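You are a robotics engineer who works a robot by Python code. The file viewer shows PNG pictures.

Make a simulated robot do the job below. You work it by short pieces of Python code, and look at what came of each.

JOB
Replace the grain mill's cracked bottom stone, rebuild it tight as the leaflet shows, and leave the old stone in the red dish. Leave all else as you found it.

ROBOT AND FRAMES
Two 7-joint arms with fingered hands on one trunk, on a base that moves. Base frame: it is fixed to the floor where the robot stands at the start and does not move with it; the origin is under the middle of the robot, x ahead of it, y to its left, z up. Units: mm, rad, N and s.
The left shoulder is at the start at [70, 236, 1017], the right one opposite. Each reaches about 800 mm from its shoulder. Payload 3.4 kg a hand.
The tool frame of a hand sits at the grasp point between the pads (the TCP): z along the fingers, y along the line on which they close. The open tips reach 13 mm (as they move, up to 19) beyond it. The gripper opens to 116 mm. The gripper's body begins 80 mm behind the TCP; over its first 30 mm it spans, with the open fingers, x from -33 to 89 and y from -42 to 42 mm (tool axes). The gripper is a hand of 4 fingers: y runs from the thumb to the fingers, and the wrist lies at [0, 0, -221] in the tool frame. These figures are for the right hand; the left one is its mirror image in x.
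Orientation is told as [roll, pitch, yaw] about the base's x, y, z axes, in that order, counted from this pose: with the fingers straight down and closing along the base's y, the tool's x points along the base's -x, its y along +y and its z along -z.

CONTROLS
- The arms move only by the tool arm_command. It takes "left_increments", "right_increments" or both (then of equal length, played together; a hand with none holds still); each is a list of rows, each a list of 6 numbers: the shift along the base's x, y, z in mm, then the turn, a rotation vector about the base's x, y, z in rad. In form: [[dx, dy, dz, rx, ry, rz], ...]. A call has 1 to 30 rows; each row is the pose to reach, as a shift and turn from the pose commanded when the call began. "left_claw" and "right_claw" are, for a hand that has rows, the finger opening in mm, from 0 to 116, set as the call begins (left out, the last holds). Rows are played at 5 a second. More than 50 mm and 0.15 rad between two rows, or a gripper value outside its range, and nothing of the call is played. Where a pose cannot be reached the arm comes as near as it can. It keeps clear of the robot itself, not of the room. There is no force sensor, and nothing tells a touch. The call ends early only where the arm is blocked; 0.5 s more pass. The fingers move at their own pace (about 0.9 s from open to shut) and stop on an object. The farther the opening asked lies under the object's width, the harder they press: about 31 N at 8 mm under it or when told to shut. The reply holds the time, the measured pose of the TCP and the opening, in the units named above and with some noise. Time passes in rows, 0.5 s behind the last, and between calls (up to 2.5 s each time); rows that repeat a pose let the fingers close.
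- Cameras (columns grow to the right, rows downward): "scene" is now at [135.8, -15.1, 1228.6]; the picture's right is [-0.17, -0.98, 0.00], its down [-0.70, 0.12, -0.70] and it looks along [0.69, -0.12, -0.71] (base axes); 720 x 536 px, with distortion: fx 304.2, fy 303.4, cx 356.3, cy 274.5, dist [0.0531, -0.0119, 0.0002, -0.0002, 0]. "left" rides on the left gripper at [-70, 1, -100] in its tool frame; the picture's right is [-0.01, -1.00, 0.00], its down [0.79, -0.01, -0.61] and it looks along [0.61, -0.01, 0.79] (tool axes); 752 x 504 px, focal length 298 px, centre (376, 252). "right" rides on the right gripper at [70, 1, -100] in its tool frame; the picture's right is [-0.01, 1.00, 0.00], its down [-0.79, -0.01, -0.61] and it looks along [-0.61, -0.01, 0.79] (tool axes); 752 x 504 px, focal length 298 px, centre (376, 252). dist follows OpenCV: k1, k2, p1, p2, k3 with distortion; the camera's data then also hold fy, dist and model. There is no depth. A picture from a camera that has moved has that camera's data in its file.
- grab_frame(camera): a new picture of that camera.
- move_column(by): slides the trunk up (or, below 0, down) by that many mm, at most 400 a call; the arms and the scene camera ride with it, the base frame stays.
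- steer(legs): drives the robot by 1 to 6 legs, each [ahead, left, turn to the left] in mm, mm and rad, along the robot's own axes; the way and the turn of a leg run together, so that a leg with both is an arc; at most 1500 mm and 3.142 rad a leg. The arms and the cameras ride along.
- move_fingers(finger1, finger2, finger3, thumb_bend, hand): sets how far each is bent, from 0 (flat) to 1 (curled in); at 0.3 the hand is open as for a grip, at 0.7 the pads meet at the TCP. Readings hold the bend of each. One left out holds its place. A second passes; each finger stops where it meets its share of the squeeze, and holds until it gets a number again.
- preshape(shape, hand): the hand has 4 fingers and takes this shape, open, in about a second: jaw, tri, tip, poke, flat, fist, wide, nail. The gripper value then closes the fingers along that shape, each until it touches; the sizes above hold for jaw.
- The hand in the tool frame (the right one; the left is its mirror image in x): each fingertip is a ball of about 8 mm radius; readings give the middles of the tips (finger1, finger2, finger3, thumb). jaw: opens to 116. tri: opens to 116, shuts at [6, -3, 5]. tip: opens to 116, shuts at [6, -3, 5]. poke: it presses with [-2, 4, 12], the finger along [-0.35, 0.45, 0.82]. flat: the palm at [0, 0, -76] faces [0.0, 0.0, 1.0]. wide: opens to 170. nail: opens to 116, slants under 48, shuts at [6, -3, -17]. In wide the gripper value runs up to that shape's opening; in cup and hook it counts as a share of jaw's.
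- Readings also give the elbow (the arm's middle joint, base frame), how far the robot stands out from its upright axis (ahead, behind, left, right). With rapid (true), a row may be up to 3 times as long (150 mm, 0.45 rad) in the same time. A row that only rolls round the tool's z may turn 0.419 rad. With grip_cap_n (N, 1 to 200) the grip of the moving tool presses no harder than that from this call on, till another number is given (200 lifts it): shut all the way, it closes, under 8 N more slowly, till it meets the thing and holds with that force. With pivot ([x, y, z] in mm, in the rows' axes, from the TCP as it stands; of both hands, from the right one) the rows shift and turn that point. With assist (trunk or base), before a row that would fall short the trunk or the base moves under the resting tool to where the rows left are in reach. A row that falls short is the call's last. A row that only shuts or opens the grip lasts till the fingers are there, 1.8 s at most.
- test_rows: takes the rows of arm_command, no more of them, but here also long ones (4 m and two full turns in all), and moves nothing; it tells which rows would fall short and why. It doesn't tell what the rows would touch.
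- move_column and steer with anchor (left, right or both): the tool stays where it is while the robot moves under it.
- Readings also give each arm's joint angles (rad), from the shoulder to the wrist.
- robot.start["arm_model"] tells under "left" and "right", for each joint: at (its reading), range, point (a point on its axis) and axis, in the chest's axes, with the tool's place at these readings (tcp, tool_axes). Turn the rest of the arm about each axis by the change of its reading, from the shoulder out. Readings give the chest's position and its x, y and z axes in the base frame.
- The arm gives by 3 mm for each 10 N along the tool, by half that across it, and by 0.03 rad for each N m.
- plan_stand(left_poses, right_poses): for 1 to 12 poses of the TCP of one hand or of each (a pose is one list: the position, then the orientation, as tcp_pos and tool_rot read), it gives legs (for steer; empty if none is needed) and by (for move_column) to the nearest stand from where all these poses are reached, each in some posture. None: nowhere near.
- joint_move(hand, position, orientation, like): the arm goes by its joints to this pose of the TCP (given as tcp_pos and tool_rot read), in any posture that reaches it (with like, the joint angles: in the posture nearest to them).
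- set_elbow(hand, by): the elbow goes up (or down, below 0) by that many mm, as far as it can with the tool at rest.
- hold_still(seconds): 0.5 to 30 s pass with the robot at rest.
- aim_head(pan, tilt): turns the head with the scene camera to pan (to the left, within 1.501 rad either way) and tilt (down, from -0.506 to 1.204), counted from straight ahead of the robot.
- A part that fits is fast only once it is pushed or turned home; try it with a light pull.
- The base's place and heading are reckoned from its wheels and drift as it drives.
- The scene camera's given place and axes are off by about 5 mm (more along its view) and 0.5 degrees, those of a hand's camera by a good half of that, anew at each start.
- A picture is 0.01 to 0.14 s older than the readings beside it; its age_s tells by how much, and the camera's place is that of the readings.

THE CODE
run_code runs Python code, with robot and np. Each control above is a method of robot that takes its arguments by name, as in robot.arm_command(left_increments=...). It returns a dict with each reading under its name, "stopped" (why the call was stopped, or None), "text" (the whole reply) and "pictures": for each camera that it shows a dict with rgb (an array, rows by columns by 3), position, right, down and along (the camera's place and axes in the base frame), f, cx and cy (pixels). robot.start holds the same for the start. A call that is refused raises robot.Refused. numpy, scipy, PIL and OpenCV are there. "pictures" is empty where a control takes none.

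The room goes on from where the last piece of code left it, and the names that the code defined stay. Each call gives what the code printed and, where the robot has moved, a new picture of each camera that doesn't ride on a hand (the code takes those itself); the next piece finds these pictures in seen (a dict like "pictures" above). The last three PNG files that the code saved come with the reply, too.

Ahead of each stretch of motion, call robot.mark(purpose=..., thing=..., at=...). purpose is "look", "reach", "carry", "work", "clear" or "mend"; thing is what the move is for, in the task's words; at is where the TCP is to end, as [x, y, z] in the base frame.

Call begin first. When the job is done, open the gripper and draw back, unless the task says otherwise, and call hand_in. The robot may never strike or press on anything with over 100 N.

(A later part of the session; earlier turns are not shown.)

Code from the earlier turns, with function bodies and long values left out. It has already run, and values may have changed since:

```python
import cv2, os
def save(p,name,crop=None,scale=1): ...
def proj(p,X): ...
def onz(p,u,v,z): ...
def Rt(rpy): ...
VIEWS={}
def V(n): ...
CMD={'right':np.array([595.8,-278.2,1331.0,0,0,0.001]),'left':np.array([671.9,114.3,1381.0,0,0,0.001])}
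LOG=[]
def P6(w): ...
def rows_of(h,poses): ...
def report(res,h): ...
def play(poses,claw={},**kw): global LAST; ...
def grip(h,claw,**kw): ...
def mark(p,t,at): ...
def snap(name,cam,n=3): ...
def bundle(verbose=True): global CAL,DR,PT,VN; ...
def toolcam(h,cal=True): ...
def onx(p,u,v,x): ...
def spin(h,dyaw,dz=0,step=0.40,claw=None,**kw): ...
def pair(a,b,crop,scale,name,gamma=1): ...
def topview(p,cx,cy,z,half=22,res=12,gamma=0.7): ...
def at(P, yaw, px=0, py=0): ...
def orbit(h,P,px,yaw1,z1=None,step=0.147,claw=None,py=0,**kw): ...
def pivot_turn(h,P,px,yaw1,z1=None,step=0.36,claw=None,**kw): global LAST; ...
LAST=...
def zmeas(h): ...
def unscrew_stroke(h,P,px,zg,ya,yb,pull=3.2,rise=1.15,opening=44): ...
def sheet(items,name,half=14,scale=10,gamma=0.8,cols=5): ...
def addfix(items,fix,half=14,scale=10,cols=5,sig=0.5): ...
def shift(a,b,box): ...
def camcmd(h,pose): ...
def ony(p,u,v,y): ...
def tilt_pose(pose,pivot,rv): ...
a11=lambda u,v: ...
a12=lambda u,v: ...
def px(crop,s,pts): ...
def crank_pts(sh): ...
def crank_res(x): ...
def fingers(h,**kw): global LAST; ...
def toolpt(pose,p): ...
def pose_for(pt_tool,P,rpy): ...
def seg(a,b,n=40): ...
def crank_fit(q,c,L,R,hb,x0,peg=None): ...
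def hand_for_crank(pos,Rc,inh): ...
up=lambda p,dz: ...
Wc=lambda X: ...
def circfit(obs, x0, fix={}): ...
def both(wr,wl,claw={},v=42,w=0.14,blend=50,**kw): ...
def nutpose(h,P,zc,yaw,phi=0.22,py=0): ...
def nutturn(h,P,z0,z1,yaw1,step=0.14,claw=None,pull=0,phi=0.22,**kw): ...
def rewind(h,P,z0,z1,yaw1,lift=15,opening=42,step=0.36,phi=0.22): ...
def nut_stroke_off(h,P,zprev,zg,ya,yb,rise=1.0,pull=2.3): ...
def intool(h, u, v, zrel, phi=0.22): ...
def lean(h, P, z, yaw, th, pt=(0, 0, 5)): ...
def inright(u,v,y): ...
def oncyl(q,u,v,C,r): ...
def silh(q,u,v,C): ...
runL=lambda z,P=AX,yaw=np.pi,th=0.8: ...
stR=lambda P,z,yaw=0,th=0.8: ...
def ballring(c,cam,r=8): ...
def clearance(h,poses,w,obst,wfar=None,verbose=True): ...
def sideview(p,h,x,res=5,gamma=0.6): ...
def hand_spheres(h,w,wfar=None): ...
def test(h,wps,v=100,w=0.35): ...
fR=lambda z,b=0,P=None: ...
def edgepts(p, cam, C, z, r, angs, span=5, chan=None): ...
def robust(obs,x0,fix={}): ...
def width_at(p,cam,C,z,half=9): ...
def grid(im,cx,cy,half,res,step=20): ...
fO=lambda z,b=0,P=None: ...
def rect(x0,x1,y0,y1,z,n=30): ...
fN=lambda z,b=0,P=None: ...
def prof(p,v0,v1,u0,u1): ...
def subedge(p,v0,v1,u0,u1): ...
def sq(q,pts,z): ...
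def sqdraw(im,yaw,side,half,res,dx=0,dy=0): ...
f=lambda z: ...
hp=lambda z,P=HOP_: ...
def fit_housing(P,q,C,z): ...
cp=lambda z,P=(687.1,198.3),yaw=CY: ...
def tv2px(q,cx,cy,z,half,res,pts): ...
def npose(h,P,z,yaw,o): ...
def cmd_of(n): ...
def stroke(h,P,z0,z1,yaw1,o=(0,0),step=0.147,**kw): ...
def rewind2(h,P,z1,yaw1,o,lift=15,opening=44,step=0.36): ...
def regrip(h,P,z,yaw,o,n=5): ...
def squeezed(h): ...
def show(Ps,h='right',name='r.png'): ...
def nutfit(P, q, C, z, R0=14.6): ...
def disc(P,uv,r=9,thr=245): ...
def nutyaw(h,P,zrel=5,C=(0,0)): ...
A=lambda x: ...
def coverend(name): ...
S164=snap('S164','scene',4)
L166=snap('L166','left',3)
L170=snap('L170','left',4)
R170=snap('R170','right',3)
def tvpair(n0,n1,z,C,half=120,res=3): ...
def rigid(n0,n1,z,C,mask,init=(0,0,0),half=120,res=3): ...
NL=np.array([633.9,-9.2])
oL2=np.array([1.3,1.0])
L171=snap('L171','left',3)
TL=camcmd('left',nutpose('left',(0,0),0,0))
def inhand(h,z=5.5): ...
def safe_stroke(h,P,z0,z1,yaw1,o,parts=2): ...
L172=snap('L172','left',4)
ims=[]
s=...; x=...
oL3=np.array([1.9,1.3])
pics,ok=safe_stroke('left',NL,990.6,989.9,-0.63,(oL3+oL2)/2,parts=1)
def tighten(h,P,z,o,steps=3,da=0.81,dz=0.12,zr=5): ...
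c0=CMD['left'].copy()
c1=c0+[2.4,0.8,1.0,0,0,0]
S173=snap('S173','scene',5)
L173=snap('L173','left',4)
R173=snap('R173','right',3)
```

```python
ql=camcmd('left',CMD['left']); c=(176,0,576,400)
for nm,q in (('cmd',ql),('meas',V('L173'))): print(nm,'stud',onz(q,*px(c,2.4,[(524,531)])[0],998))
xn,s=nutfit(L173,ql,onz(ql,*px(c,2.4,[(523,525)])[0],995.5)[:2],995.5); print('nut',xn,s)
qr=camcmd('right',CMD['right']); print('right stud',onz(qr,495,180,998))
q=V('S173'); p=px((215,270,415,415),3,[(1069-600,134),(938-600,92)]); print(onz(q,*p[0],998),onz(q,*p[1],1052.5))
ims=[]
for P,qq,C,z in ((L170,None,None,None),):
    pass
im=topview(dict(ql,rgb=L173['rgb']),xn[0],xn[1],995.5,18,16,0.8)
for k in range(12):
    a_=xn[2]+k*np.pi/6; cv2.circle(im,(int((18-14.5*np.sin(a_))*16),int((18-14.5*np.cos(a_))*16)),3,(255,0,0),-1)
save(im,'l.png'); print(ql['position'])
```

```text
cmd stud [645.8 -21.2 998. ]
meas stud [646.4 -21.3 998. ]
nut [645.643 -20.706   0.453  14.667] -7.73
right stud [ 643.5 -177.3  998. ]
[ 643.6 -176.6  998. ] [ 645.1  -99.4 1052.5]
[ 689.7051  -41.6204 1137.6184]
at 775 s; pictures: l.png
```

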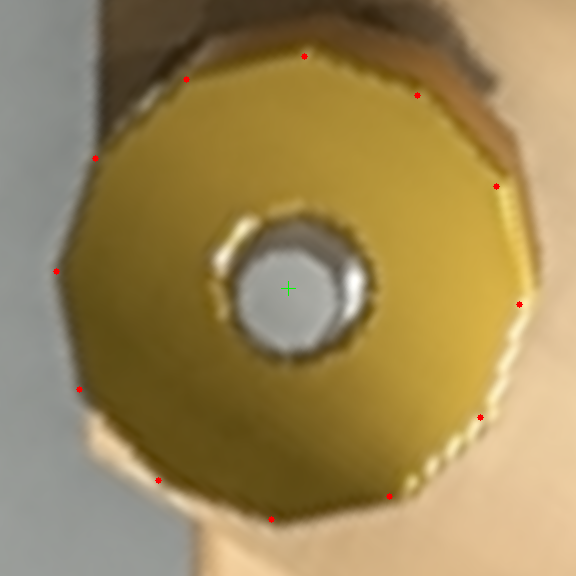

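```python
NL=np.array([645.9,-21.2]); NR=np.array([643.8,-177.3]); AX=np.array([645.0,-99.3])
qr=camcmd('right',CMD['right'])
x170,s=nutfit(R170,qr,(643.9,-164.3),994.5); print('right nut before second drag',x170,s)
phR=(x170[2]-0.08)%(np.pi/6); print('flat yaws right',[round(phR-np.pi/12+k*np.pi/6,2) for k in range(-2,3)])
def test2(pr,pl):
    n=max(len(pr),len(pl)); pr=list(pr)+[pr[-1]]*(n-len(pr)); pl=list(pl)+[pl[-1]]*(n-len(pl))
    r=robot.test_rows(right_increments=rows_of('right',pr),left_increments=rows_of('left',pl)); print(n,[l for l in r['text'].split('\n') if 'fingertips' not in l])
for yr in (0.0,0.5):
    pr=[nutpose('right',NR,1010,yr)]*4+[nutpose('right',NR,990,yr)]
    pl=[nutpose('left',NL,1010,y) for y in (0,0.8,1.6,2.29)]+[nutpose('left',NL,990,y) for y in np.arange(2.29,-1.3,-0.3)]
    test2(pr,pl)
for yl in (0.3,-0.3):
    pl=[nutpose('left',NL,990,yl)]
    pr=[nutpose('right',NR,990,y) for y in np.arange(1.0,-2,-0.3)]
    test2(pr,pl)
```

```text
right nut before second drag [ 644.062 -163.96     0.229   14.746] -8.04
flat yaws right [np.float64(-1.16), np.float64(-0.64), np.float64(-0.11), np.float64(0.41), np.float64(0.93)]
16 ['every row is in reach']
16 ['every row is in reach']
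10 ['every row is in reach']
10 ['every row is in reach']
at 775 s; pictures: scene
```

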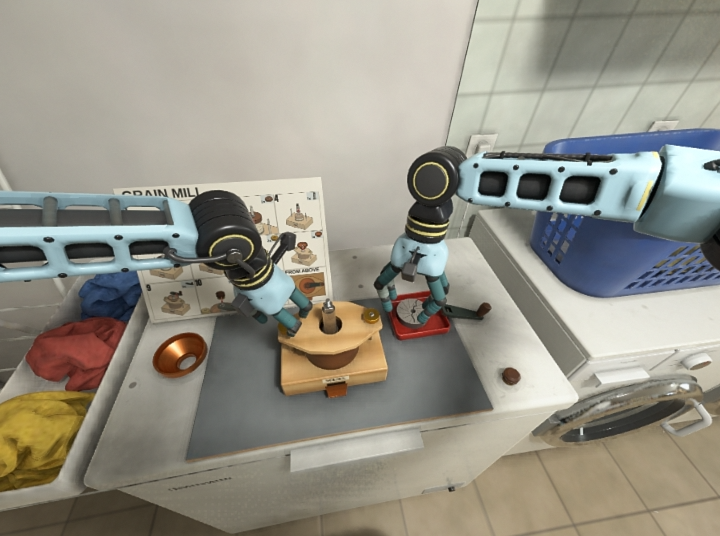

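```python
def handgap(pr,pl,wr=20,wl=20):
    Sr=hand_spheres('right',0,wr); Sl=hand_spheres('left',0,wl)
    Sr[-3:,3]=[40,50,60]; Sl[-3:,3]=[40,50,60]
    Xr=pr[:3]+Sr[:,:3]@Rt(pr[3:]).T; Xl=pl[:3]+Sl[:,:3]@Rt(pl[3:]).T
    return round((np.linalg.norm(Xr[:,None]-Xl[None],axis=2)-Sr[:,3][:,None]-Sl[:,3][None]).min(),1)
for yr in (0.41,-0.11): print(yr,[handgap(nutpose('right',NR,990,yr),nutpose('left',NL,990,y)) for y in np.arange(2.3,-1.3,-0.4)])
YRs=-0.11; YLs=2.29
oR2=np.array([-1.2,0]); oL2=np.array([1.2,1.2])
wl=[npose('left',NL,1012,0.3,oL2),npose('left',NL,1008,YLs,oL2),npose('left',NL,990.2,YLs,oL2)]
wr=[npose('right',NR,1022,YRs,oR2),npose('right',NR,990.2,YRs,oR2)]
mark('mend','brass nuts',wl[-1])
both(wr,wl,blend=10,w=0.4,rapid=True)
pL,xL,_=inhand('left',5); pR,xR,_=inhand('right',4.5)
show([pL],'left','l.png'); show([pR],'right','r.png')
```

```text
0.41 [np.float64(1.1), np.float64(-4.0), np.float64(-3.3), np.float64(3.2), np.float64(13.6), np.float64(25.7), np.float64(37.4), np.float64(37.7), np.float64(30.6)]
-0.11 [np.float64(16.8), np.float64(11.7), np.float64(12.4), np.float64(18.7), np.float64(29.0), np.float64(41.1), np.float64(42.8), np.float64(38.9), np.float64(37.9)]
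right t=777.5 cmd=[ 627.5 -175.5  998.7] yaw=-0.110 err=[-0.6  1.4  0.9] rerr=[-0.001 -0.001 -0.004] w=43.4 q7=-0.482 stop=None
left t=777.5 cmd=[636.   -8.1 998.7] yaw=2.290 err=[-1.3  0.5  1.2] rerr=[0.002 0.001 0.004] w=43.1 q7=1.731 stop=None
   in-hand [-0.532  1.118  0.28  15.182] -6.54 tips [ 30.1  29.1 -29.7 -30.4]
   in-hand [-0.004 -0.346  0.305 14.592] -7.93 tips [ 28.9  30.5 -30.9 -29.9]
at 777 s; pictures: scene, l.png, r.png
```

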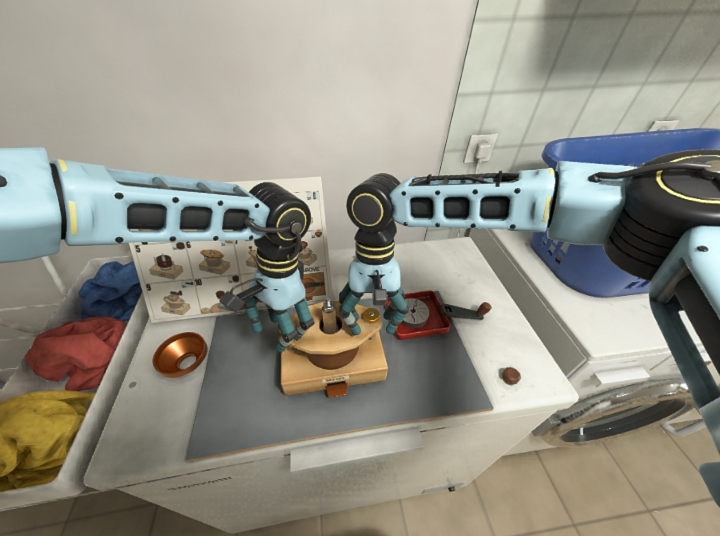

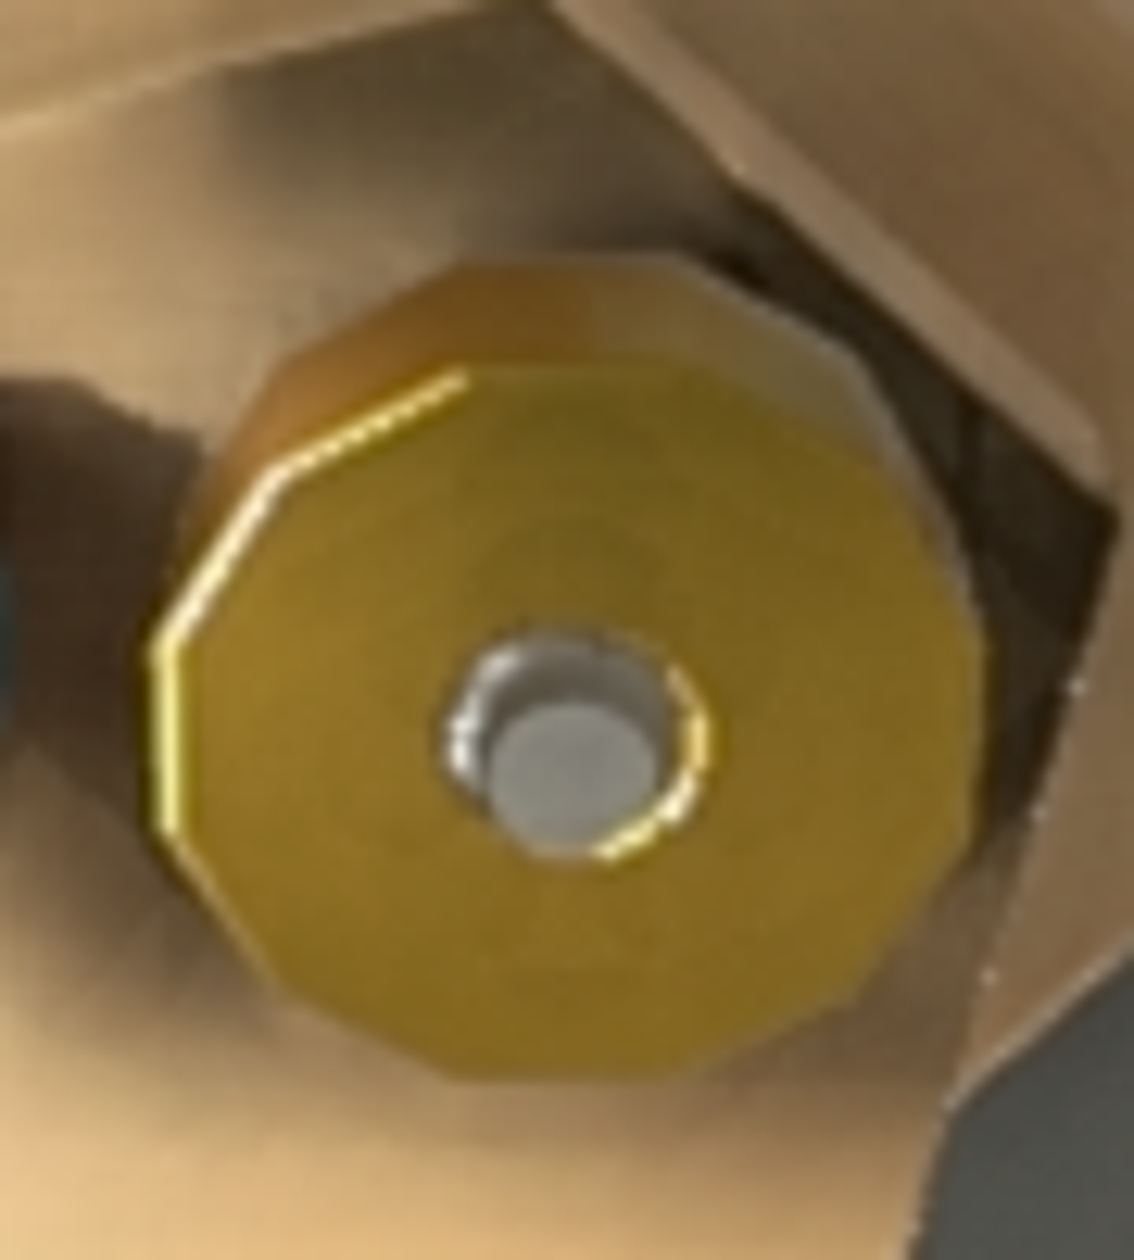

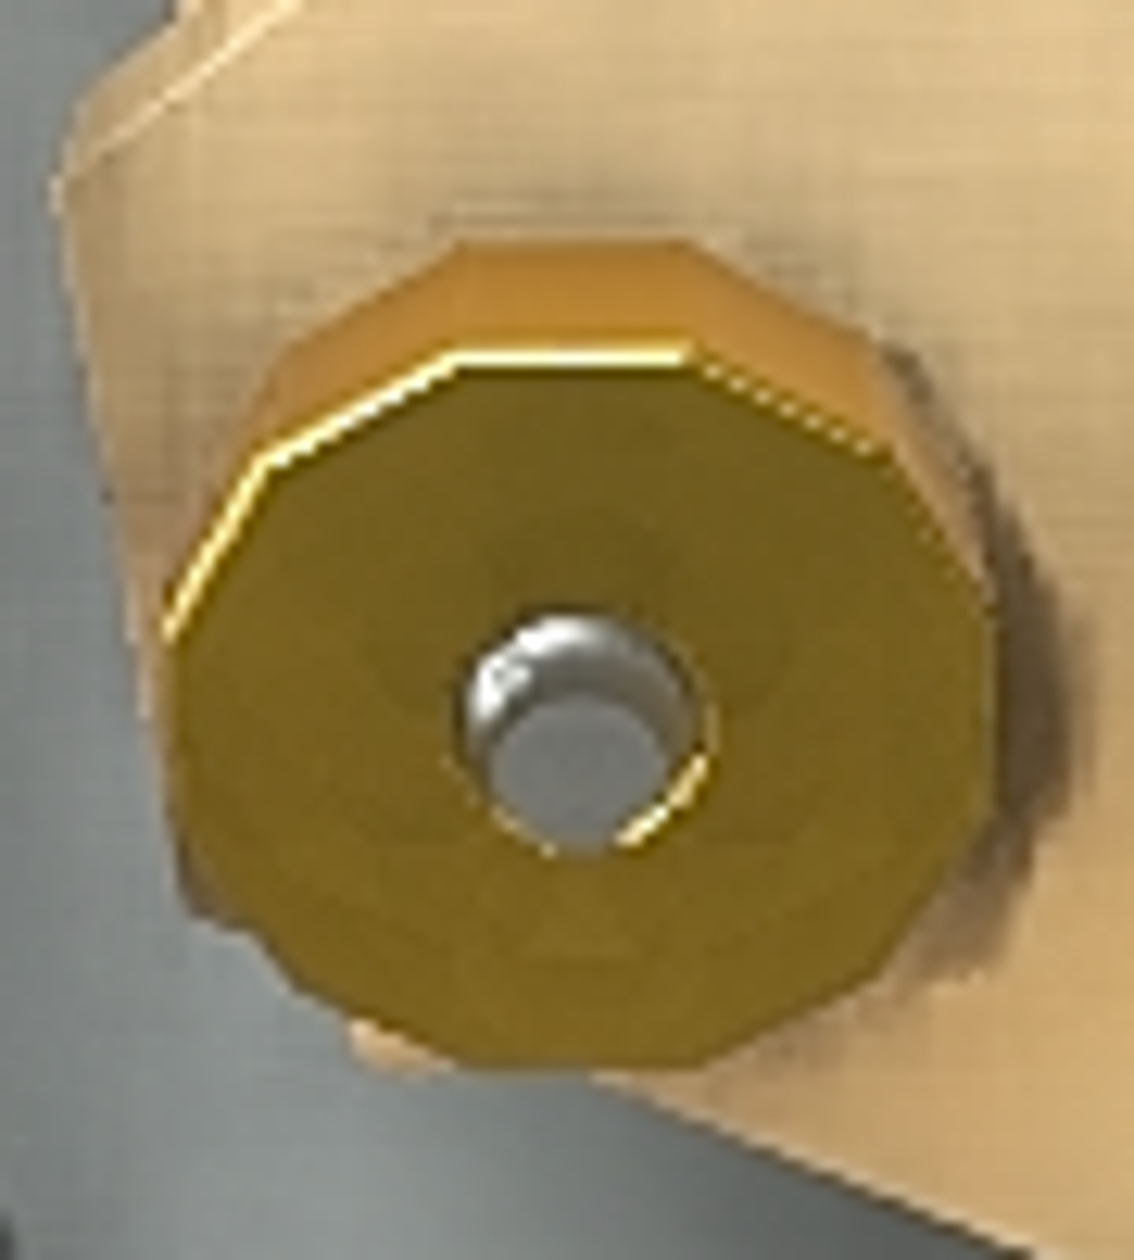

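```python
print([handgap(nutpose('right',NR,990,YRs),nutpose('left',NL,990,y)) for y in np.arange(-0.9,-2.3,-0.3)])
NL=np.array([646.4,-21.8]); oL2=np.array([1.9,1.2]); NR=np.array([644.3,-177.5]); oR2=np.array([-1.5,0])
gl=npose('left',NL,990.3,YLs,oL2); gr=npose('right',NR,990.1,YRs,oR2)
mark('work','left brass nut',nutpose('left',NL,990,-1))
play({'left':[gl]*5,'right':[gr]*5},{'left':0,'right':0})
pR,xR,_=inhand('right',4.5)
pics,d=tighten('left',NL,990.3,oL2,3,dz=0.15,zr=5.5)
show(pics,'left','l.png')
```

```text
[np.float64(37.9), np.float64(32.8), np.float64(29.3), np.float64(29.9), np.float64(33.8)]
left t=779.1 cmd=[637.   -9.2 998.8] yaw=2.290 err=[ 0.2 -0.2  0.9] rerr=[ 0.002  0.001 -0.001] w=12.5 q7=1.723 stop=None
right t=779.1 cmd=[ 628.3 -175.7  998.6] yaw=-0.110 err=[-0.1  1.3  2.3] rerr=[ 0.003 -0.002 -0.001] w=6.3 q7=-0.489 stop=None
   in-hand [-0.952 -0.902  0.279 14.593] -6.77 tips [  9.2  20.9 -24.1  -5.1]
   in-hand [ 1.467  1.163  0.286 14.773] -5.26 tips [ 12.9  23.3 -20.9  -9.4]
grip not good
at 781 s; pictures: scene, l.png
```

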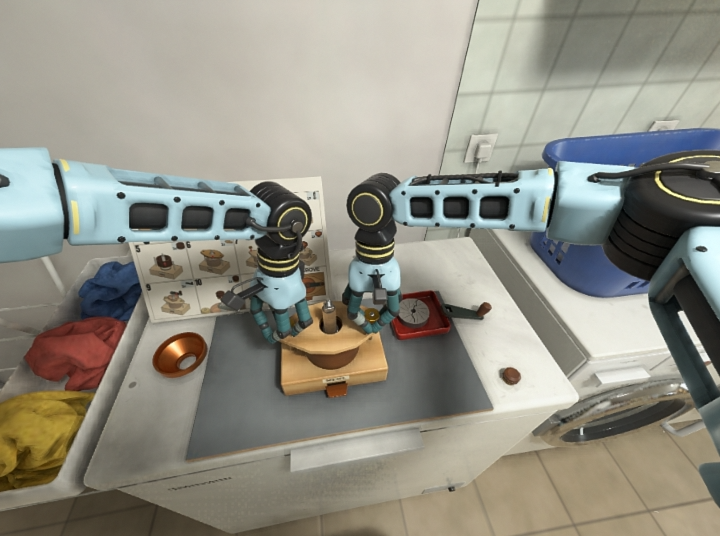

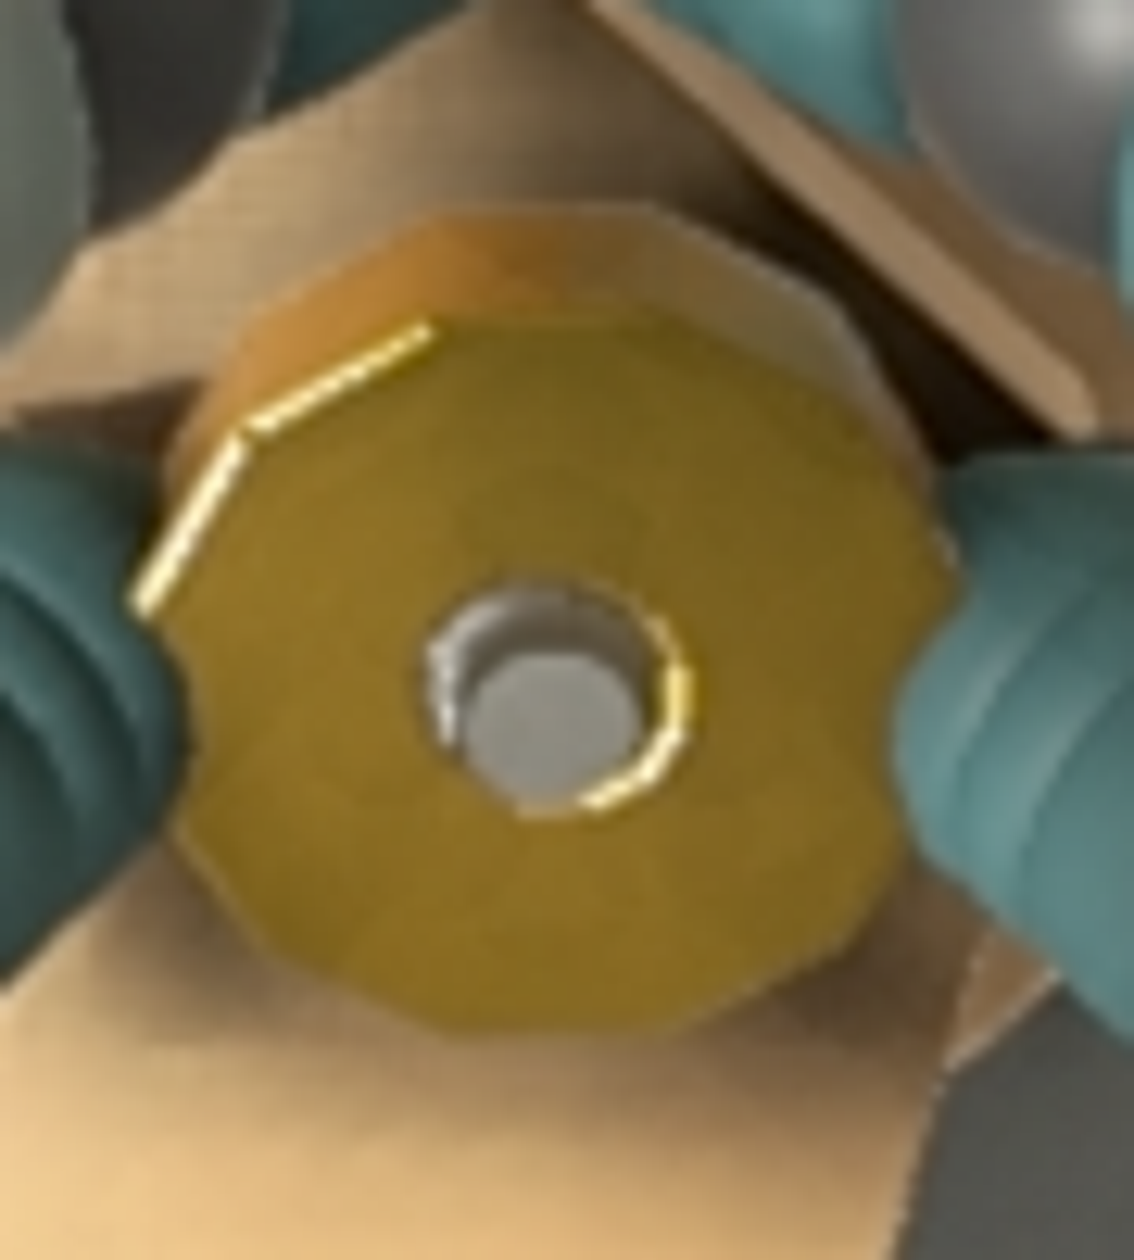

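```python
def refresh():
    global LAST
    LAST=robot.hold_still(seconds=0.5)
    for h in ('left','right'): report(LAST,h)
refresh()
print(squeezed('left'),squeezed('right'),LAST['right_fingertips'])
if squeezed('right'):
    pics,d=tighten('left',NL,990.3,oL2,3,dz=0.15,zr=5.5)
    show(pics,'left','l.png')
```

```text
left t=783.9 cmd=[637.   -9.2 998.8] yaw=2.290 err=[-0.6 -0.1  0.9] rerr=[ 0.002  0.001 -0.003] w=6.5 q7=1.724 stop=None
right t=783.9 cmd=[ 628.3 -175.7  998.6] yaw=-0.110 err=[0.1 0.5 0.7] rerr=[ 0.001 -0.002 -0.002] w=7.1 q7=-0.489 stop=None
True True [[18.8, 7.5, 3.9], [-18.9, 18.6, 3.9], [-19.2, -20.5, 3.9], [18.2, -1.9, 3.2]]
   in-hand [ 1.476  1.167  0.288 14.783] -5.18 tips [  6.4  20.3 -17.3  -3.3]
left t=788.0 cmd=[649.   -6.3 998.7] yaw=1.480 err=[ 0.8 -0.2  0.2] rerr=[-0.002  0.004  0.001] w=6.4 q7=1.072 stop=None
   in-hand [ 1.832  1.118  0.096 14.954] -5.68 tips [  6.4  20.3 -17.3  -3.3]
   slip 0.332
at 789 s; pictures: scene, l.png
```

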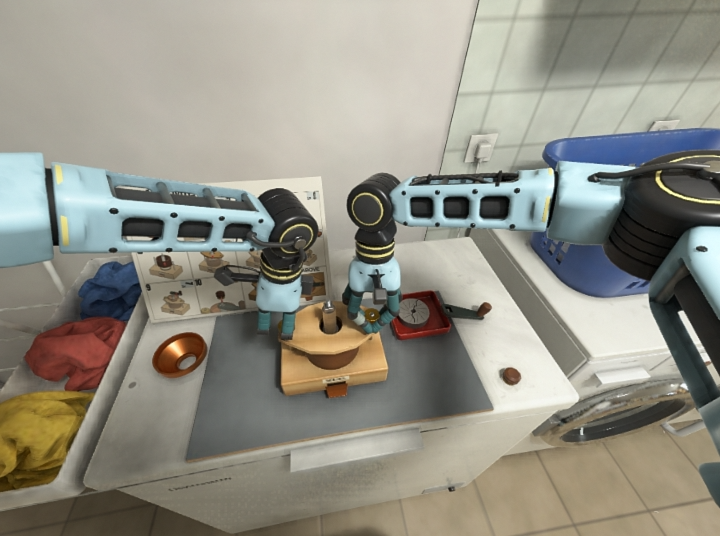

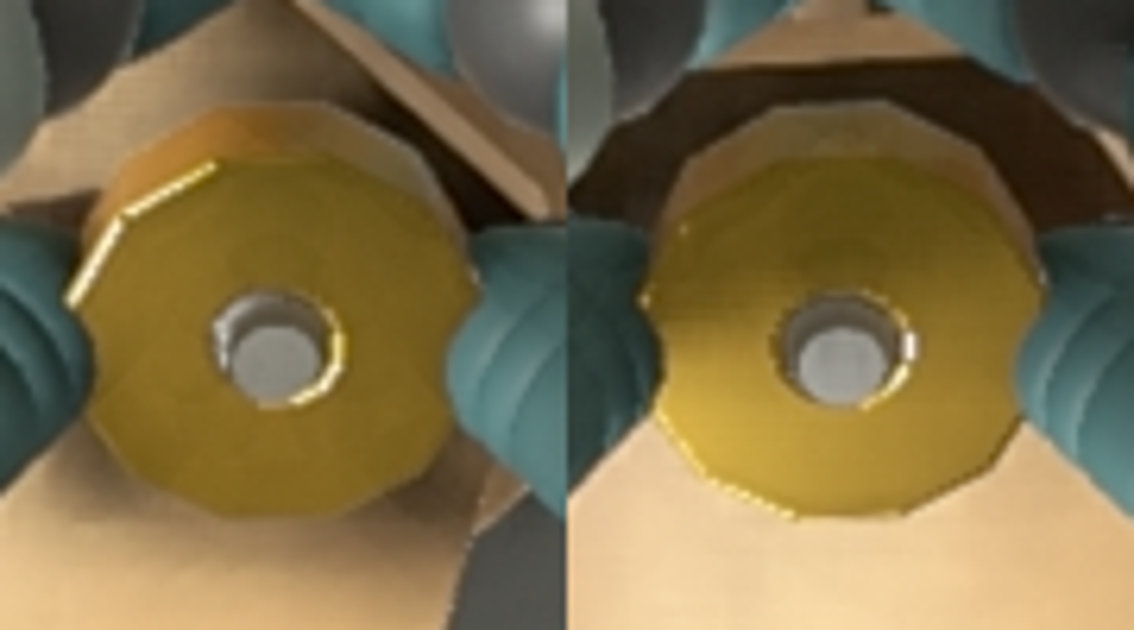

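```python
from scipy.ndimage import map_coordinates,gaussian_filter
from scipy.optimize import minimize
def nutyaw(h,P,zrel=5,C=(0,0),N=12,R0=14.6,H=12.5,phi=0.22,dbg=False):
    q=camcmd(h,nutpose(h,(0,0),0,0,phi)); s_=1 if h=='right' else -1
    im=np.stack([gaussian_filter(P['rgb'][:,:,k].astype(float),0.6) for k in range(3)],2)
    al=np.r_[np.linspace(-1.0,1.0,50),np.pi+np.linspace(-0.85,0.85,40)]+(0 if s_>0 else np.pi)
    zz=np.r_[np.zeros(50),-np.ones(40)]; st=2*np.pi/N
    def pts(x,dr):
        r=(x[3]*np.cos(st/2))/np.cos((al-x[2])%st-st/2)+dr
        return proj(q,np.c_[x[0]+r*np.cos(al),x[1]+r*np.sin(al),zrel+zz*x[4]])
    def score(x):
        a=pts(x,0.3); b=pts(x,-0.3)
        d=np.stack([map_coordinates(im[:,:,k],[a[:,1],a[:,0]],order=1)-map_coordinates(im[:,:,k],[b[:,1],b[:,0]],order=1) for k in range(3)],1)
        d=np.linalg.norm(d,axis=1)
        return -np.log(d+2).mean()+0.5*(x[3]-R0)**2+0.01*(x[4]-H)**2
    res=[]
    for a in np.arange(0,st,st/4):
        for dx in (-1.5,0,1.5):
            x0=np.array([C[0]+dx,C[1],a,R0,H])
            res.append(minimize(score,x0,method='Nelder-Mead',options=dict(initial_simplex=np.vstack([x0,x0+np.diag([.5,.5,.08,.2,1])]),xatol=0.005,fatol=1e-4,maxfev=600)))
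    b=min(res,key=lambda r:r.fun); x=b.x.copy(); x[2]%=st
    if dbg: return x.round(3),round(b.fun,2),pts(x,0)
    return x.round(3),round(b.fun,2)
ims=[]
for P,h in ((pics[0],'left'),(pics[1],'left'),(L172,'left'),(pR,'right')):
    x,s,uv=nutyaw(h,P,5.5,(1,1) if h=='left' else (-1,0),dbg=True); print(x,s)
    u0=331 if h=='right' else 340
    im=cv2.resize(np.clip(P['rgb'],0,255).astype(np.uint8)[215:315,u0:u0+90],None,fx=5,fy=5,interpolation=cv2.INTER_CUBIC)
    for u,v in uv: cv2.circle(im,(int((u+.5-u0)*5),int((v+.5-215)*5)),1,(255,0,0),-1)
    ims.append(im)
save(np.vstack([np.hstack(ims[:2]),np.hstack(ims[2:])]),'l.png')
```

```text
[ 1.299  1.41   0.307 14.605 12.319] -3.1
[ 1.478  1.411  0.306 14.557 12.136] -4.0
[ 0.492  0.484  0.188 14.612 11.666] -3.48
[-1.638 -1.119  0.297 14.52  11.524] -3.55
at 789 s; pictures: l.png
```

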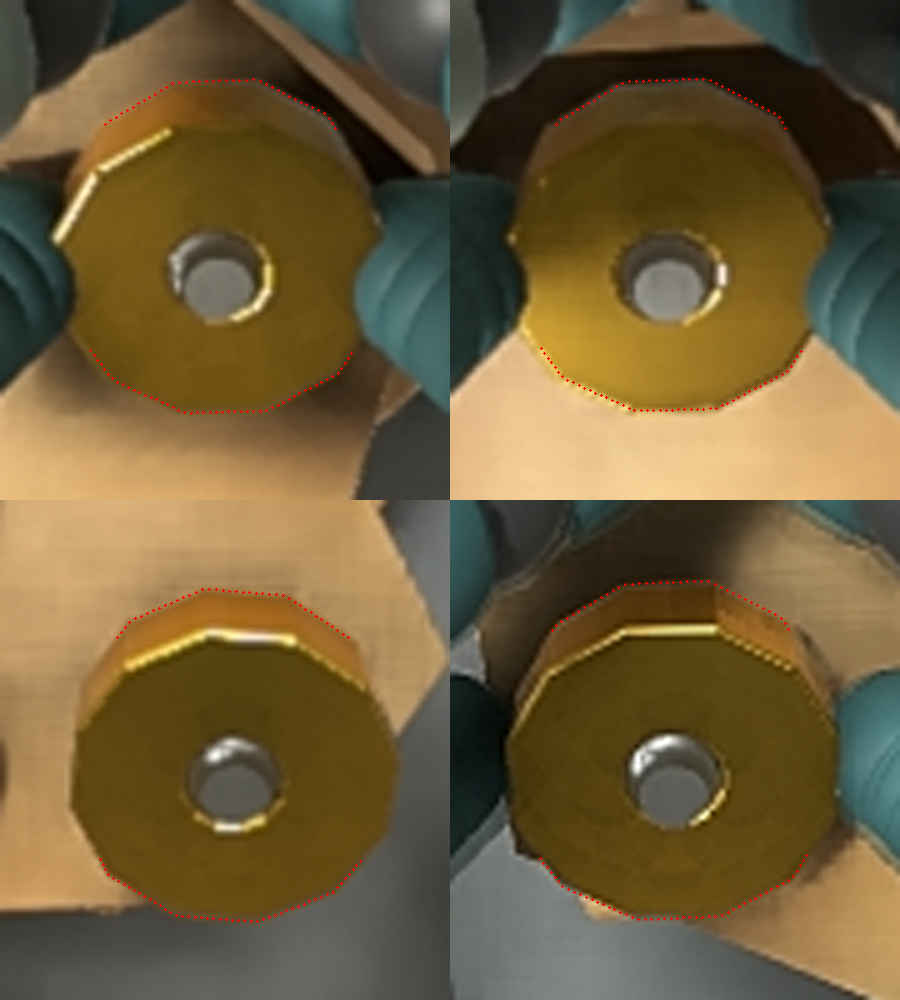

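```python
def tighten(h,P,z,o,steps=3,da=0.4,dz=0.07,zr=5.3,lim=0.1):
    p,prev,far=inhand(h,zr); pics=[p]; d=0; first=prev.copy(); tot=0
    for i in range(steps):
        if far>1.5 or far<-4.5 or not squeezed(h): print('grip not good'); break
        stroke(h,P,z-dz*i,z-dz*(i+1),CMD[h][5]-da,o)
        p,x,far=inhand(h,zr); pics.append(p)
        d=(x[2]-prev[2]+0.08)%(np.pi/6)-0.08; tot+=d; print('   slip',round(d,3),'total',round(tot,3)); prev=x
        if d>lim or tot>2*lim: break
    return pics,tot
pics,d=tighten('left',NL,990.15,oL2,7)
show(pics[:1]+pics[-3:],'left','l.png')
```

```text
in-hand [ 1.354  1.395  0.306 14.571 12.228] -4.03 tips [  6.4  20.3 -17.3  -3.3]
left t=792.8 cmd=[654.8  -8.6 998.6] yaw=1.080 err=[-0.  -0.2  0.6] rerr=[ 0.004 -0.     0.   ] w=6.4 q7=0.744 stop=None
   in-hand [ 1.683  1.667  0.339 14.622 11.198] -3.73 tips [  6.4  20.3 -17.3  -3.3]
   slip 0.033 total 0.033
left t=795.2 cmd=[659.3 -12.9 998.5] yaw=0.680 err=[ 0.7 -0.9  1. ] rerr=[-0.001  0.003 -0.003] w=6.4 q7=0.403 stop=None
   in-hand [ 1.864  1.682  0.297 14.487 11.384] -3.73 tips [  6.4  20.3 -17.3  -3.3]
   slip -0.042 total -0.009
left t=797.6 cmd=[661.8 -18.6 998.5] yaw=0.280 err=[0.3 0.8 0.4] rerr=[-0.002  0.001  0.006] w=6.4 q7=0.042 stop=None
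   in-hand [ 1.507  1.621  0.335 14.518 11.501] -3.81 tips [  6.4  20.3 -17.3  -3.3]
   slip 0.038 total 0.029
left t=799.9 cmd=[661.8 -24.9 998.4] yaw=-0.120 err=[-0.2 -0.6 -0.1] rerr=[-0.005 -0.002  0.002] w=6.4 q7=-0.36 stop=None
   in-hand [ 1.778  1.478  0.333 14.492 11.398] -3.87 tips [  6.4  20.3 -17.3  -3.3]
   slip -0.002 total 0.027
left t=802.2 cmd=[659.4 -30.6 998.3] yaw=-0.520 err=[-1.1 -0.5  1.2] rerr=[-0.003  0.002  0.002] w=6.4 q7=-0.808 stop=None
   in-hand [ 1.105  1.608  0.357 14.695 12.344] -3.9 tips [  6.4  20.3 -17.3  -3.3]
   slip 0.024 total 0.051
left t=804.6 cmd=[654.9 -35.  998.3] yaw=-0.920 err=[-0.   0.5  0.9] rerr=[-0.001  0.004  0.006] w=6.4 q7=-1.269 stop=None
   in-hand [ 1.479  1.756  0.336 14.62  12.245] -4.03 tips [  6.4  20.3 -17.3  -3.3]
   slip -0.021 total 0.03
left t=807.2 cmd=[649.1 -37.3 998.2] yaw=-1.320 err=[-0.4 -1.6  1.3] rerr=[-0.001 -0.001  0.001] w=7.5 q7=-1.747 stop=None
   in-hand [ 2.042  0.69   0.438 14.499 12.701] -3.74 tips [  7.1  15.  -15.6   5. ]
   slip 0.102 total 0.132
at 808 s; pictures: scene, l.png
```

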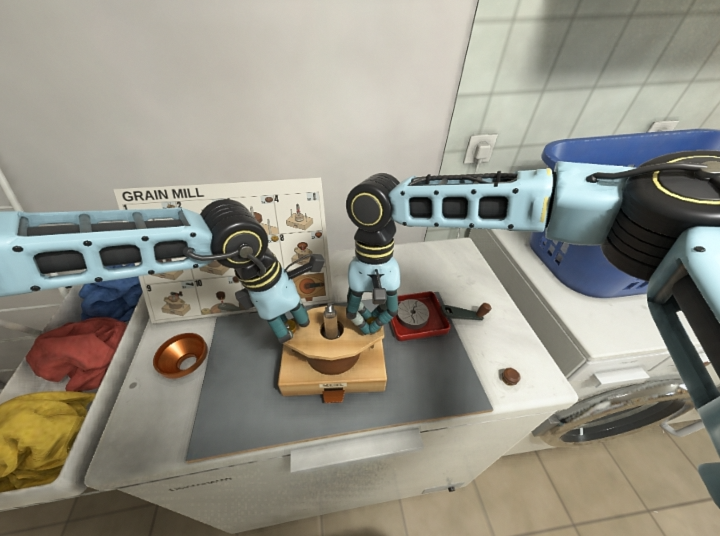

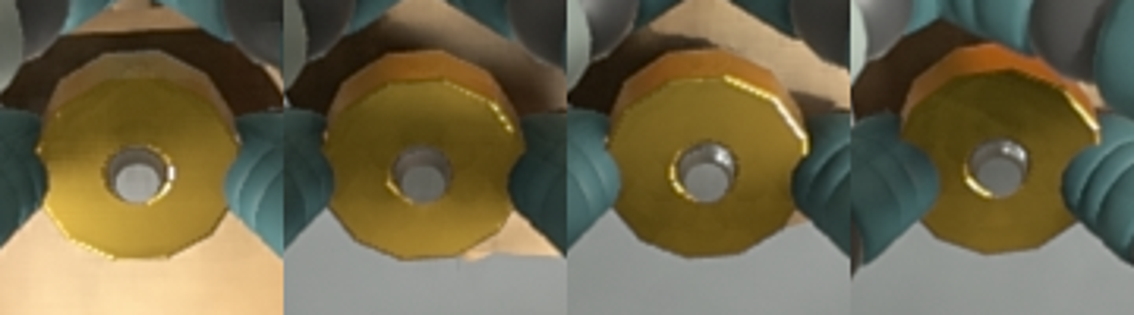

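```python
S175=snap('S175','scene',4); L175=snap('L175','left',3); R175=snap('R175','right',3)
pair(S173,S175,(235,270,435,415),3,'s.png',0.8)
pair(L175,R175,(266,150,506,350),2.3,'l.png',0.8)
print(LAST['text'])
```

```text
clock: 807.2
left_tcp_pos: [648.7, -38.9, 999.5]
left_tool_rot: [0.001, -0.221, -1.319]
left_gripper_width: 7.5
left_shape: jaw
left_bend: [0.7, 0.66, 0.66, 0.8]
left_fingertips: [[-19.3, 7.1, 3.4], [19.0, 15.0, 1.5], [19.8, -15.6, 2.8], [-18.1, 5.0, -2.6]]
left_joint angles: [1.806, 0.483, -1.95, 1.707, -1.358, 1.063, -1.747]
left_elbow: [486.4, 264.6, 1298.4]
right_tcp_pos: [628.7, -174.3, 999.8]
right_tool_rot: [0.001, 0.218, -0.11]
right_gripper_width: 2.3
right_shape: jaw
right_bend: [0.69, 0.75, 0.71, 0.76]
right_fingertips: [[19.1, 9.8, 5.5], [-19.3, 0.0, -2.4], [-18.3, -8.7, 0.7], [17.6, 3.2, -0.9]]
right_joint angles: [1.756, 0.487, -1.909, 1.543, 1.943, -1.424, -0.487]
right_elbow: [492.9, -414.8, 1286.7]
left joints allow a turn about the tool's z of: [1.222, -5.061]
trunk travel left (down, up): [-754.0, 186.0]
robot x, y, heading: [172.7, -76.2, 0.0]
stands out: [564.0, 263.0, 410.0, 413.0]
chest position: [172.8, -75.8, 1249.6]
chest axes: [[1.0, 0.0011, -0.0036], [-0.0011, 1.0, 0.0003], [0.0036, -0.0003, 1.0]]
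head pan, tilt: [-0.176, 0.787]
at 812 s; pictures: s.png, l.png
```

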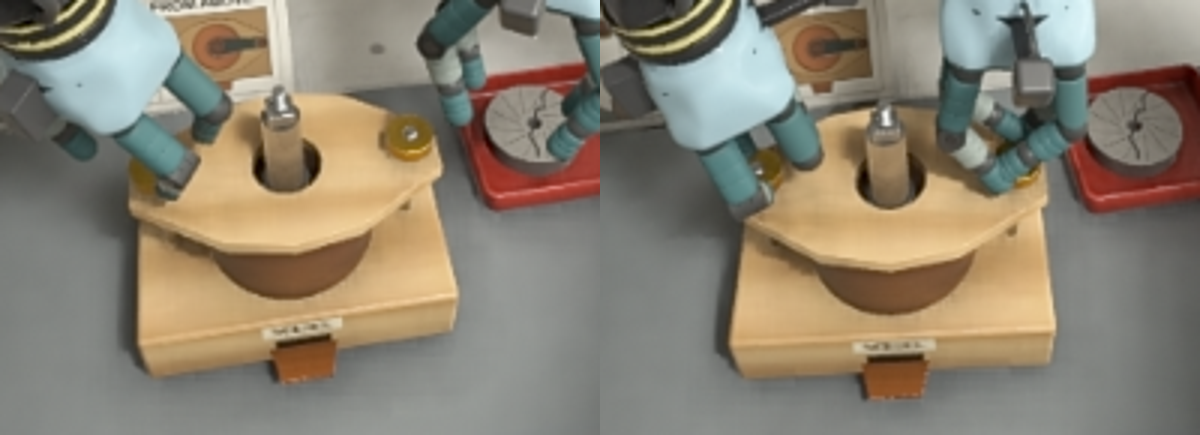

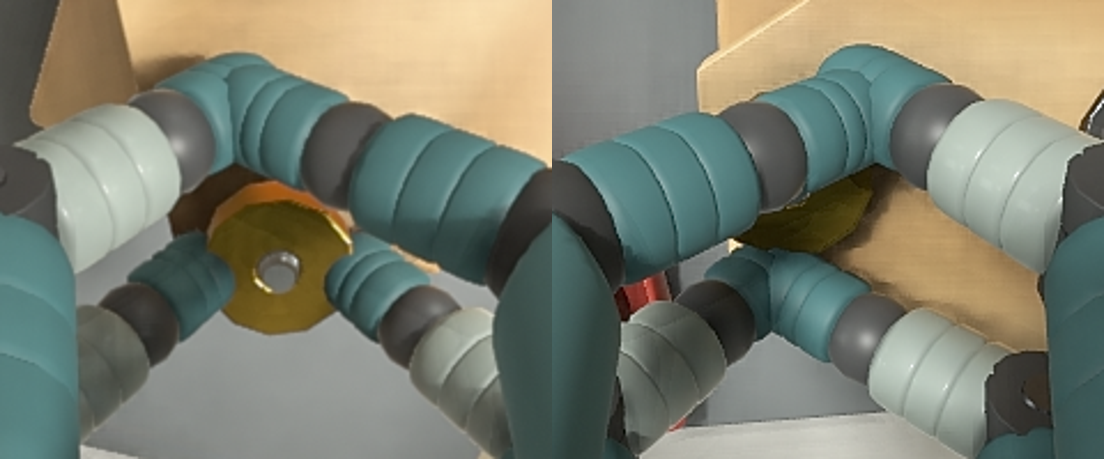

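```python
for c,r in LOG[-11:]:
    print(r['clock'],'yawL',round(c['left'][5],2),'R',np.array(r['right_fingertips'])[:,1],np.array(r['right_fingertips'])[:,2],(np.array(r['right_tcp_pos'])-c['right'][:3]).round(1),r['right_bend'],'L',np.array(r['left_fingertips'])[:,1],(np.array(r['left_tcp_pos'])-c['left'][:3]).round(1),r['left_bend'])
print()
for i,(c,r) in enumerate(LOG):
    if 165<r['clock']<326 or 516<r['clock']<780:
        for h in ('right','left'):
            if r[h+'_gripper_width']<14 and (not np.allclose(LOG[i-1][0][h],c[h]) or LOG[i-1][1][h+'_gripper_width']>14): print(r['clock'],h[0],r[h+'_bend'],np.array(r[h+'_fingertips'])[:,1],(np.array(r[h+'_tcp_pos'])-c[h][:3]).round(1))
```

```text
774.9 yawL -0.63 R [ 28.9  30.5 -30.9 -29.9] [4.4 5.9 5.2 5.2] [1.4 0.  0.1] [0.55, 0.54, 0.54, 0.55] L [ 30.1  29.1 -28.9 -30.4] [-0.4 -0.3  0.6] [0.55, 0.55, 0.55, 0.55]
777.5 yawL 2.29 R [ 28.9  30.5 -30.9 -29.9] [4.4 5.9 5.2 5.2] [-0.6  1.4  0.9] [0.55, 0.54, 0.54, 0.55] L [ 30.1  29.1 -29.7 -30.4] [-1.3  0.5  1.2] [0.55, 0.56, 0.55, 0.55]
779.1 yawL 2.29 R [  9.2  20.9 -24.1  -5.1] [5.2 4.8 5.1 5.2] [-0.1  1.3  2.3] [0.69, 0.61, 0.59, 0.7] L [ 12.9  23.3 -20.9  -9.4] [ 0.2 -0.2  0.9] [0.67, 0.6, 0.61, 0.69]
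788.0 yawL 1.48 R [  7.5  18.6 -20.5  -1.9] [3.9 3.9 3.9 3.2] [0.5 0.4 0.7] [0.71, 0.63, 0.62, 0.72] L [  6.4  20.3 -17.3  -3.3] [ 0.8 -0.2  0.2] [0.71, 0.62, 0.64, 0.71]
792.8 yawL 1.08 R [  7.5  18.6 -20.5  -1.9] [3.9 3.9 3.9 3.2] [0.5 0.3 0.7] [0.71, 0.63, 0.62, 0.72] L [  6.4  20.3 -17.3  -3.3] [-0.  -0.2  0.6] [0.71, 0.62, 0.64, 0.71]
795.2 yawL 0.68 R [  7.5  18.6 -20.5  -1.9] [3.9 3.9 3.9 3.2] [0.5 0.3 0.7] [0.71, 0.63, 0.62, 0.72] L [  6.4  20.3 -17.3  -3.3] [ 0.7 -0.9  1. ] [0.71, 0.62, 0.64, 0.71]
797.6 yawL 0.28 R [  7.5  18.6 -20.5  -1.9] [3.9 3.9 3.9 3.2] [0.5 0.3 0.7] [0.71, 0.63, 0.62, 0.72] L [  6.4  20.3 -17.3  -3.3] [0.3 0.8 0.4] [0.71, 0.62, 0.64, 0.71]
799.9 yawL -0.12 R [  7.5  18.6 -20.5  -1.9] [3.9 3.9 3.9 3.2] [0.5 0.2 0.7] [0.71, 0.63, 0.62, 0.72] L [  6.4  20.3 -17.3  -3.3] [-0.2 -0.6 -0.1] [0.71, 0.62, 0.64, 0.71]
802.2 yawL -0.52 R [  7.5  18.6 -20.5  -1.9] [3.9 3.9 3.9 3.2] [0.4 0.2 0.7] [0.71, 0.63, 0.62, 0.72] L [  6.4  20.3 -17.3  -3.3] [-1.1 -0.5  1.2] [0.71, 0.62, 0.64, 0.71]
804.6 yawL -0.92 R [  7.5  18.6 -20.5  -1.9] [3.9 3.9 3.9 3.2] [0.4 0.2 0.7] [0.71, 0.63, 0.62, 0.72] L [  6.4  20.3 -17.3  -3.3] [-0.   0.5  0.9] [0.71, 0.62, 0.64, 0.71]
807.2 yawL -1.32 R [ 9.8  0.  -8.7  3.2] [ 5.5 -2.4  0.7 -0.9] [0.4 1.4 1.2] [0.69, 0.75, 0.71, 0.76] L [  7.1  15.  -15.6   5. ] [-0.4 -1.6  1.3] [0.7, 0.66, 0.66, 0.8]

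168.0 r [0.71, 0.63, 0.63, 0.73] [  6.   19.3 -17.3  -3.3] [-0.  -0.5 -0. ]
171.6 r [0.71, 0.63, 0.63, 0.73] [  6.   19.3 -17.3  -3.3] [-0.4  1.1  0.7]
181.0 r [0.71, 0.63, 0.63, 0.73] [  6.   19.3 -17.3  -3.3] [-1.4 -0.7 -2.2]
192.0 r [0.72, 0.63, 0.63, 0.73] [  3.3  17.9 -17.7  -6.6] [ 0.5 -1.   0.8]
198.9 r [0.72, 0.63, 0.63, 0.73] [  3.3  17.9 -17.7  -6.6] [-0.1 -0.8 -0.7]
211.8 r [0.71, 0.63, 0.63, 0.73] [  6.1  18.9 -18.4  -4.4] [ 1.6 -1.2  0.2]
219.0 r [0.71, 0.63, 0.63, 0.73] [  6.1  18.2 -17.1  -4.4] [ 1.9 -3.6 -1.3]
232.8 r [0.71, 0.63, 0.62, 0.74] [  5.8  17.9 -20.4  -3.5] [-0.5 -1.9  0.3]
238.1 r [0.71, 0.63, 0.63, 0.74] [  5.8  17.9 -19.7  -3.5] [-1.   0.1 -0. ]
240.2 r [0.71, 0.63, 0.62, 0.74] [  5.8  17.9 -19.7  -3.5] [-0.4 -0.8  0.3]
244.9 r [0.71, 0.63, 0.63, 0.74] [  5.8  17.9 -19.7  -3.5] [ 0.6 -0.5  0.8]
250.2 r [0.71, 0.63, 0.63, 0.74] [  5.8  17.9 -19.7  -3.5] [1.2 0.6 3.6]
251.8 r [0.71, 0.63, 0.63, 0.74] [  5.8  17.9 -19.7  -3.5] [1.6 0.8 1.1]
258.3 l [0.7, 0.63, 0.63, 0.7] [  8.6  19.2 -18.7  -1.1] [-0.3  0.5 -0.7]
264.9 l [0.7, 0.63, 0.63, 0.7] [  8.6  17.9 -18.7  -1.1] [-0.4 -1.   0.8]
268.0 l [0.7, 0.63, 0.63, 0.7] [  8.6  17.9 -18.7  -1.1] [-0.7 -0.7  0.4]
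278.6 l [0.72, 0.63, 0.63, 0.75] [  4.   17.7 -19.2  -5.1] [-1.5 -0.5  0.8]
285.2 l [0.72, 0.63, 0.63, 0.75] [  4.   17.7 -17.8  -5.5] [-0.8  0.1  0.6]
288.0 l [0.72, 0.63, 0.63, 0.75] [  4.   17.7 -19.5  -5.5] [ 0.6 -0.5  0.5]
298.6 l [0.71, 0.63, 0.62, 0.71] [  6.2  19.8 -18.4  -2.7] [-1.  -0.8 -0.6]
305.2 l [0.71, 0.63, 0.63, 0.71] [  6.2  19.8 -18.4  -2.7] [-1.1 -0.2  0.2]
308.1 l [0.71, 0.63, 0.63, 0.71] [  6.2  18.2 -18.4  -2.7] [-0.3 -0.2 -0.8]
318.5 l [0.72, 0.63, 0.62, 0.74] [  5.   18.7 -20.5  -4. ] [-0.6 -0.9 -1.4]
323.7 l [0.72, 0.63, 0.62, 0.74] [  5.   18.7 -18.6  -4. ] [-2.   0.6  1.1]
325.7 l [0.72, 0.63, 0.62, 0.74] [  5.   18.7 -18.6  -4. ] [-1.4 -0.1 -1.3]
523.4 r [0.71, 0.64, 0.62, 0.76] [  7.8  18.2 -19.4  -1.9] [ 0.2  1.2 -0.1]
523.4 l [0.71, 0.62, 0.64, 0.73] [  4.7  19.7 -17.   -4.9] [0.3 0.3 0.3]
530.7 r [0.71, 0.64, 0.62, 0.76] [  7.8  18.2 -19.4  -1.9] [-1.1  0.3 -0.1]
530.7 l [0.71, 0.62, 0.64, 0.73] [  4.7  19.7 -17.   -4.9] [ 0.3 -0.1  0.2]
536.7 r [0.71, 0.64, 0.62, 0.76] [  7.8  18.2 -19.4  -1.9] [ 0.8 -1.3  0.4]
540.9 r [0.71, 0.64, 0.63, 0.76] [  7.8  18.2 -19.4  -1.9] [-0.7 -0.6  1.7]
549.4 r [0.71, 0.64, 0.63, 0.76] [  7.8  18.2 -19.4  -1.9] [-0.7 -0.3  1.8]
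552.0 r [0.71, 0.64, 0.63, 0.76] [  7.8  18.2 -19.4  -1.9] [ 0.3 -1.1  1.8]
567.8 r [0.71, 0.62, 0.63, 0.73] [  4.2  19.9 -18.6  -4. ] [ 1.8 -1.5 -0.3]
575.3 r [0.71, 0.63, 0.64, 0.73] [  4.2  18.8 -18.6  -4. ] [1.2 1.8 0.1]
577.9 r [0.71, 0.62, 0.64, 0.73] [  4.2  18.8 -16.8  -4. ] [ 2.1 -1.8 -0.4]
593.5 r [0.71, 0.62, 0.64, 0.76] [  6.9  21.3 -17.1  -3.1] [0.1 0.4 0.1]
600.8 r [0.71, 0.62, 0.64, 0.76] [  6.9  19.2 -16.6  -3.1] [-2.2  0.   0. ]
603.7 r [0.71, 0.62, 0.64, 0.76] [  6.9  20.1 -16.6  -3.1] [-1.4  0.5  0.7]
617.1 r [0.71, 0.63, 0.63, 0.75] [  8.3  18.2 -19.   -0.5] [-1.3 -0.7 -0.4]
621.0 r [0.71, 0.63, 0.63, 0.75] [  8.3  18.2 -19.   -0.5] [-1.3 -0.2 -0.2]
623.9 r [0.71, 0.63, 0.63, 0.75] [  8.3  18.2 -19.   -0.5] [ 0.2 -0.4  0.2]
626.4 r [0.71, 0.63, 0.63, 0.75] [  8.3  18.2 -19.   -0.5] [-3.1 -1.2  0.7]
629.3 r [0.71, 0.63, 0.63, 0.75] [  8.3  18.2 -19.   -0.5] [-1.7 -0.5 -0. ]
631.8 r [0.71, 0.63, 0.63, 0.75] [  8.3  18.2 -19.   -0.5] [-0.6 -0.4 -0.3]
634.7 r [0.71, 0.63, 0.63, 0.75] [  8.3  18.2 -18.7  -0.5] [-0.4 -1.3  0.2]
638.4 r [0.71, 0.63, 0.63, 0.75] [  8.3  18.2 -17.7  -0.5] [-0.7 -0.7  0.6]
653.0 r [0.71, 0.64, 0.62, 0.72] [  5.9  16.7 -20.   -3.2] [ 0.6 -0.3  0.8]
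657.2 r [0.71, 0.64, 0.62, 0.72] [  5.9  16.7 -19.4  -3.2] [ 0.3 -0.8  0.6]
660.3 r [0.71, 0.64, 0.62, 0.72] [  5.9  16.7 -19.4  -3.2] [-1.1 -1.5  0.3]
663.4 r [0.71, 0.63, 0.63, 0.72] [  5.9  18.3 -19.4  -3.2] [-1.2 -1.3  1.6]
670.6 r [0.71, 0.64, 0.62, 0.72] [  5.9  18.3 -19.4  -3.2] [-1.4 -0.9  0.9]
679.1 l [0.71, 0.62, 0.64, 0.73] [  4.7  19.7 -17.   -4.9] [ 1.   1.2 -0.2]
684.9 l [0.71, 0.62, 0.64, 0.73] [  4.7  19.7 -17.   -4.9] [ 0.9  0.2 -0.5]
687.7 l [0.71, 0.62, 0.64, 0.73] [  4.7  19.7 -17.   -4.9] [-0.3 -0.9  1.1]
695.5 l [0.71, 0.62, 0.64, 0.73] [  4.7  19.7 -17.   -4.9] [ 0.2 -0.6  1.6]
698.3 l [0.71, 0.62, 0.64, 0.73] [  4.7  19.7 -17.   -4.9] [-0.2 -0.8  2.3]
711.5 l [0.71, 0.62, 0.64, 0.73] [  6.4  19.8 -17.7  -2.8] [-2.3 -0.9 -0.1]
720.4 l [0.71, 0.68, 0.77, 0.7] [ 5.1 12.2  4.3 -2.8] [0.6 1.  1.2]
723.0 l [0.7, 0.68, 0.77, 0.72] [ 6.2 12.2  5.2 -2.1] [ 3.9 -3.9  1.7]
724.7 l [0.71, 0.68, 0.77, 0.71] [ 6.3 12.2  4.7 -1.8] [ 0.6 -0.4  1.5]
735.9 l [0.71, 0.62, 0.64, 0.76] [  7.3  19.3 -16.7  -2.5] [-0.4  1.  -0.2]
742.9 l [0.71, 0.62, 0.64, 0.76] [  7.3  20.3 -16.7  -2.5] [-0.  -0.2  0.4]
749.5 l [0.71, 0.62, 0.64, 0.76] [  7.3  19.2 -16.7  -2.5] [0.4 1.  2.1]
763.9 l [0.72, 0.62, 0.63, 0.74] [  5.6  20.5 -17.1  -3.6] [-0.5 -0.9 -0. ]
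772.2 l [0.71, 0.67, 0.78, 0.73] [ 5.3 11.5  5.6  1.7] [2.5 1.1 0.9]
773.8 l [0.71, 0.67, 0.77, 0.73] [ 5.3 11.5  4.7  0. ] [-0.6 -0.4  0.8]
779.1 r [0.69, 0.61, 0.59, 0.7] [  9.2  20.9 -24.1  -5.1] [-0.1  1.3  2.3]
779.1 l [0.67, 0.6, 0.61, 0.69] [ 12.9  23.3 -20.9  -9.4] [ 0.2 -0.2  0.9]
at 812 s; pictures: none, as the robot has not moved
```

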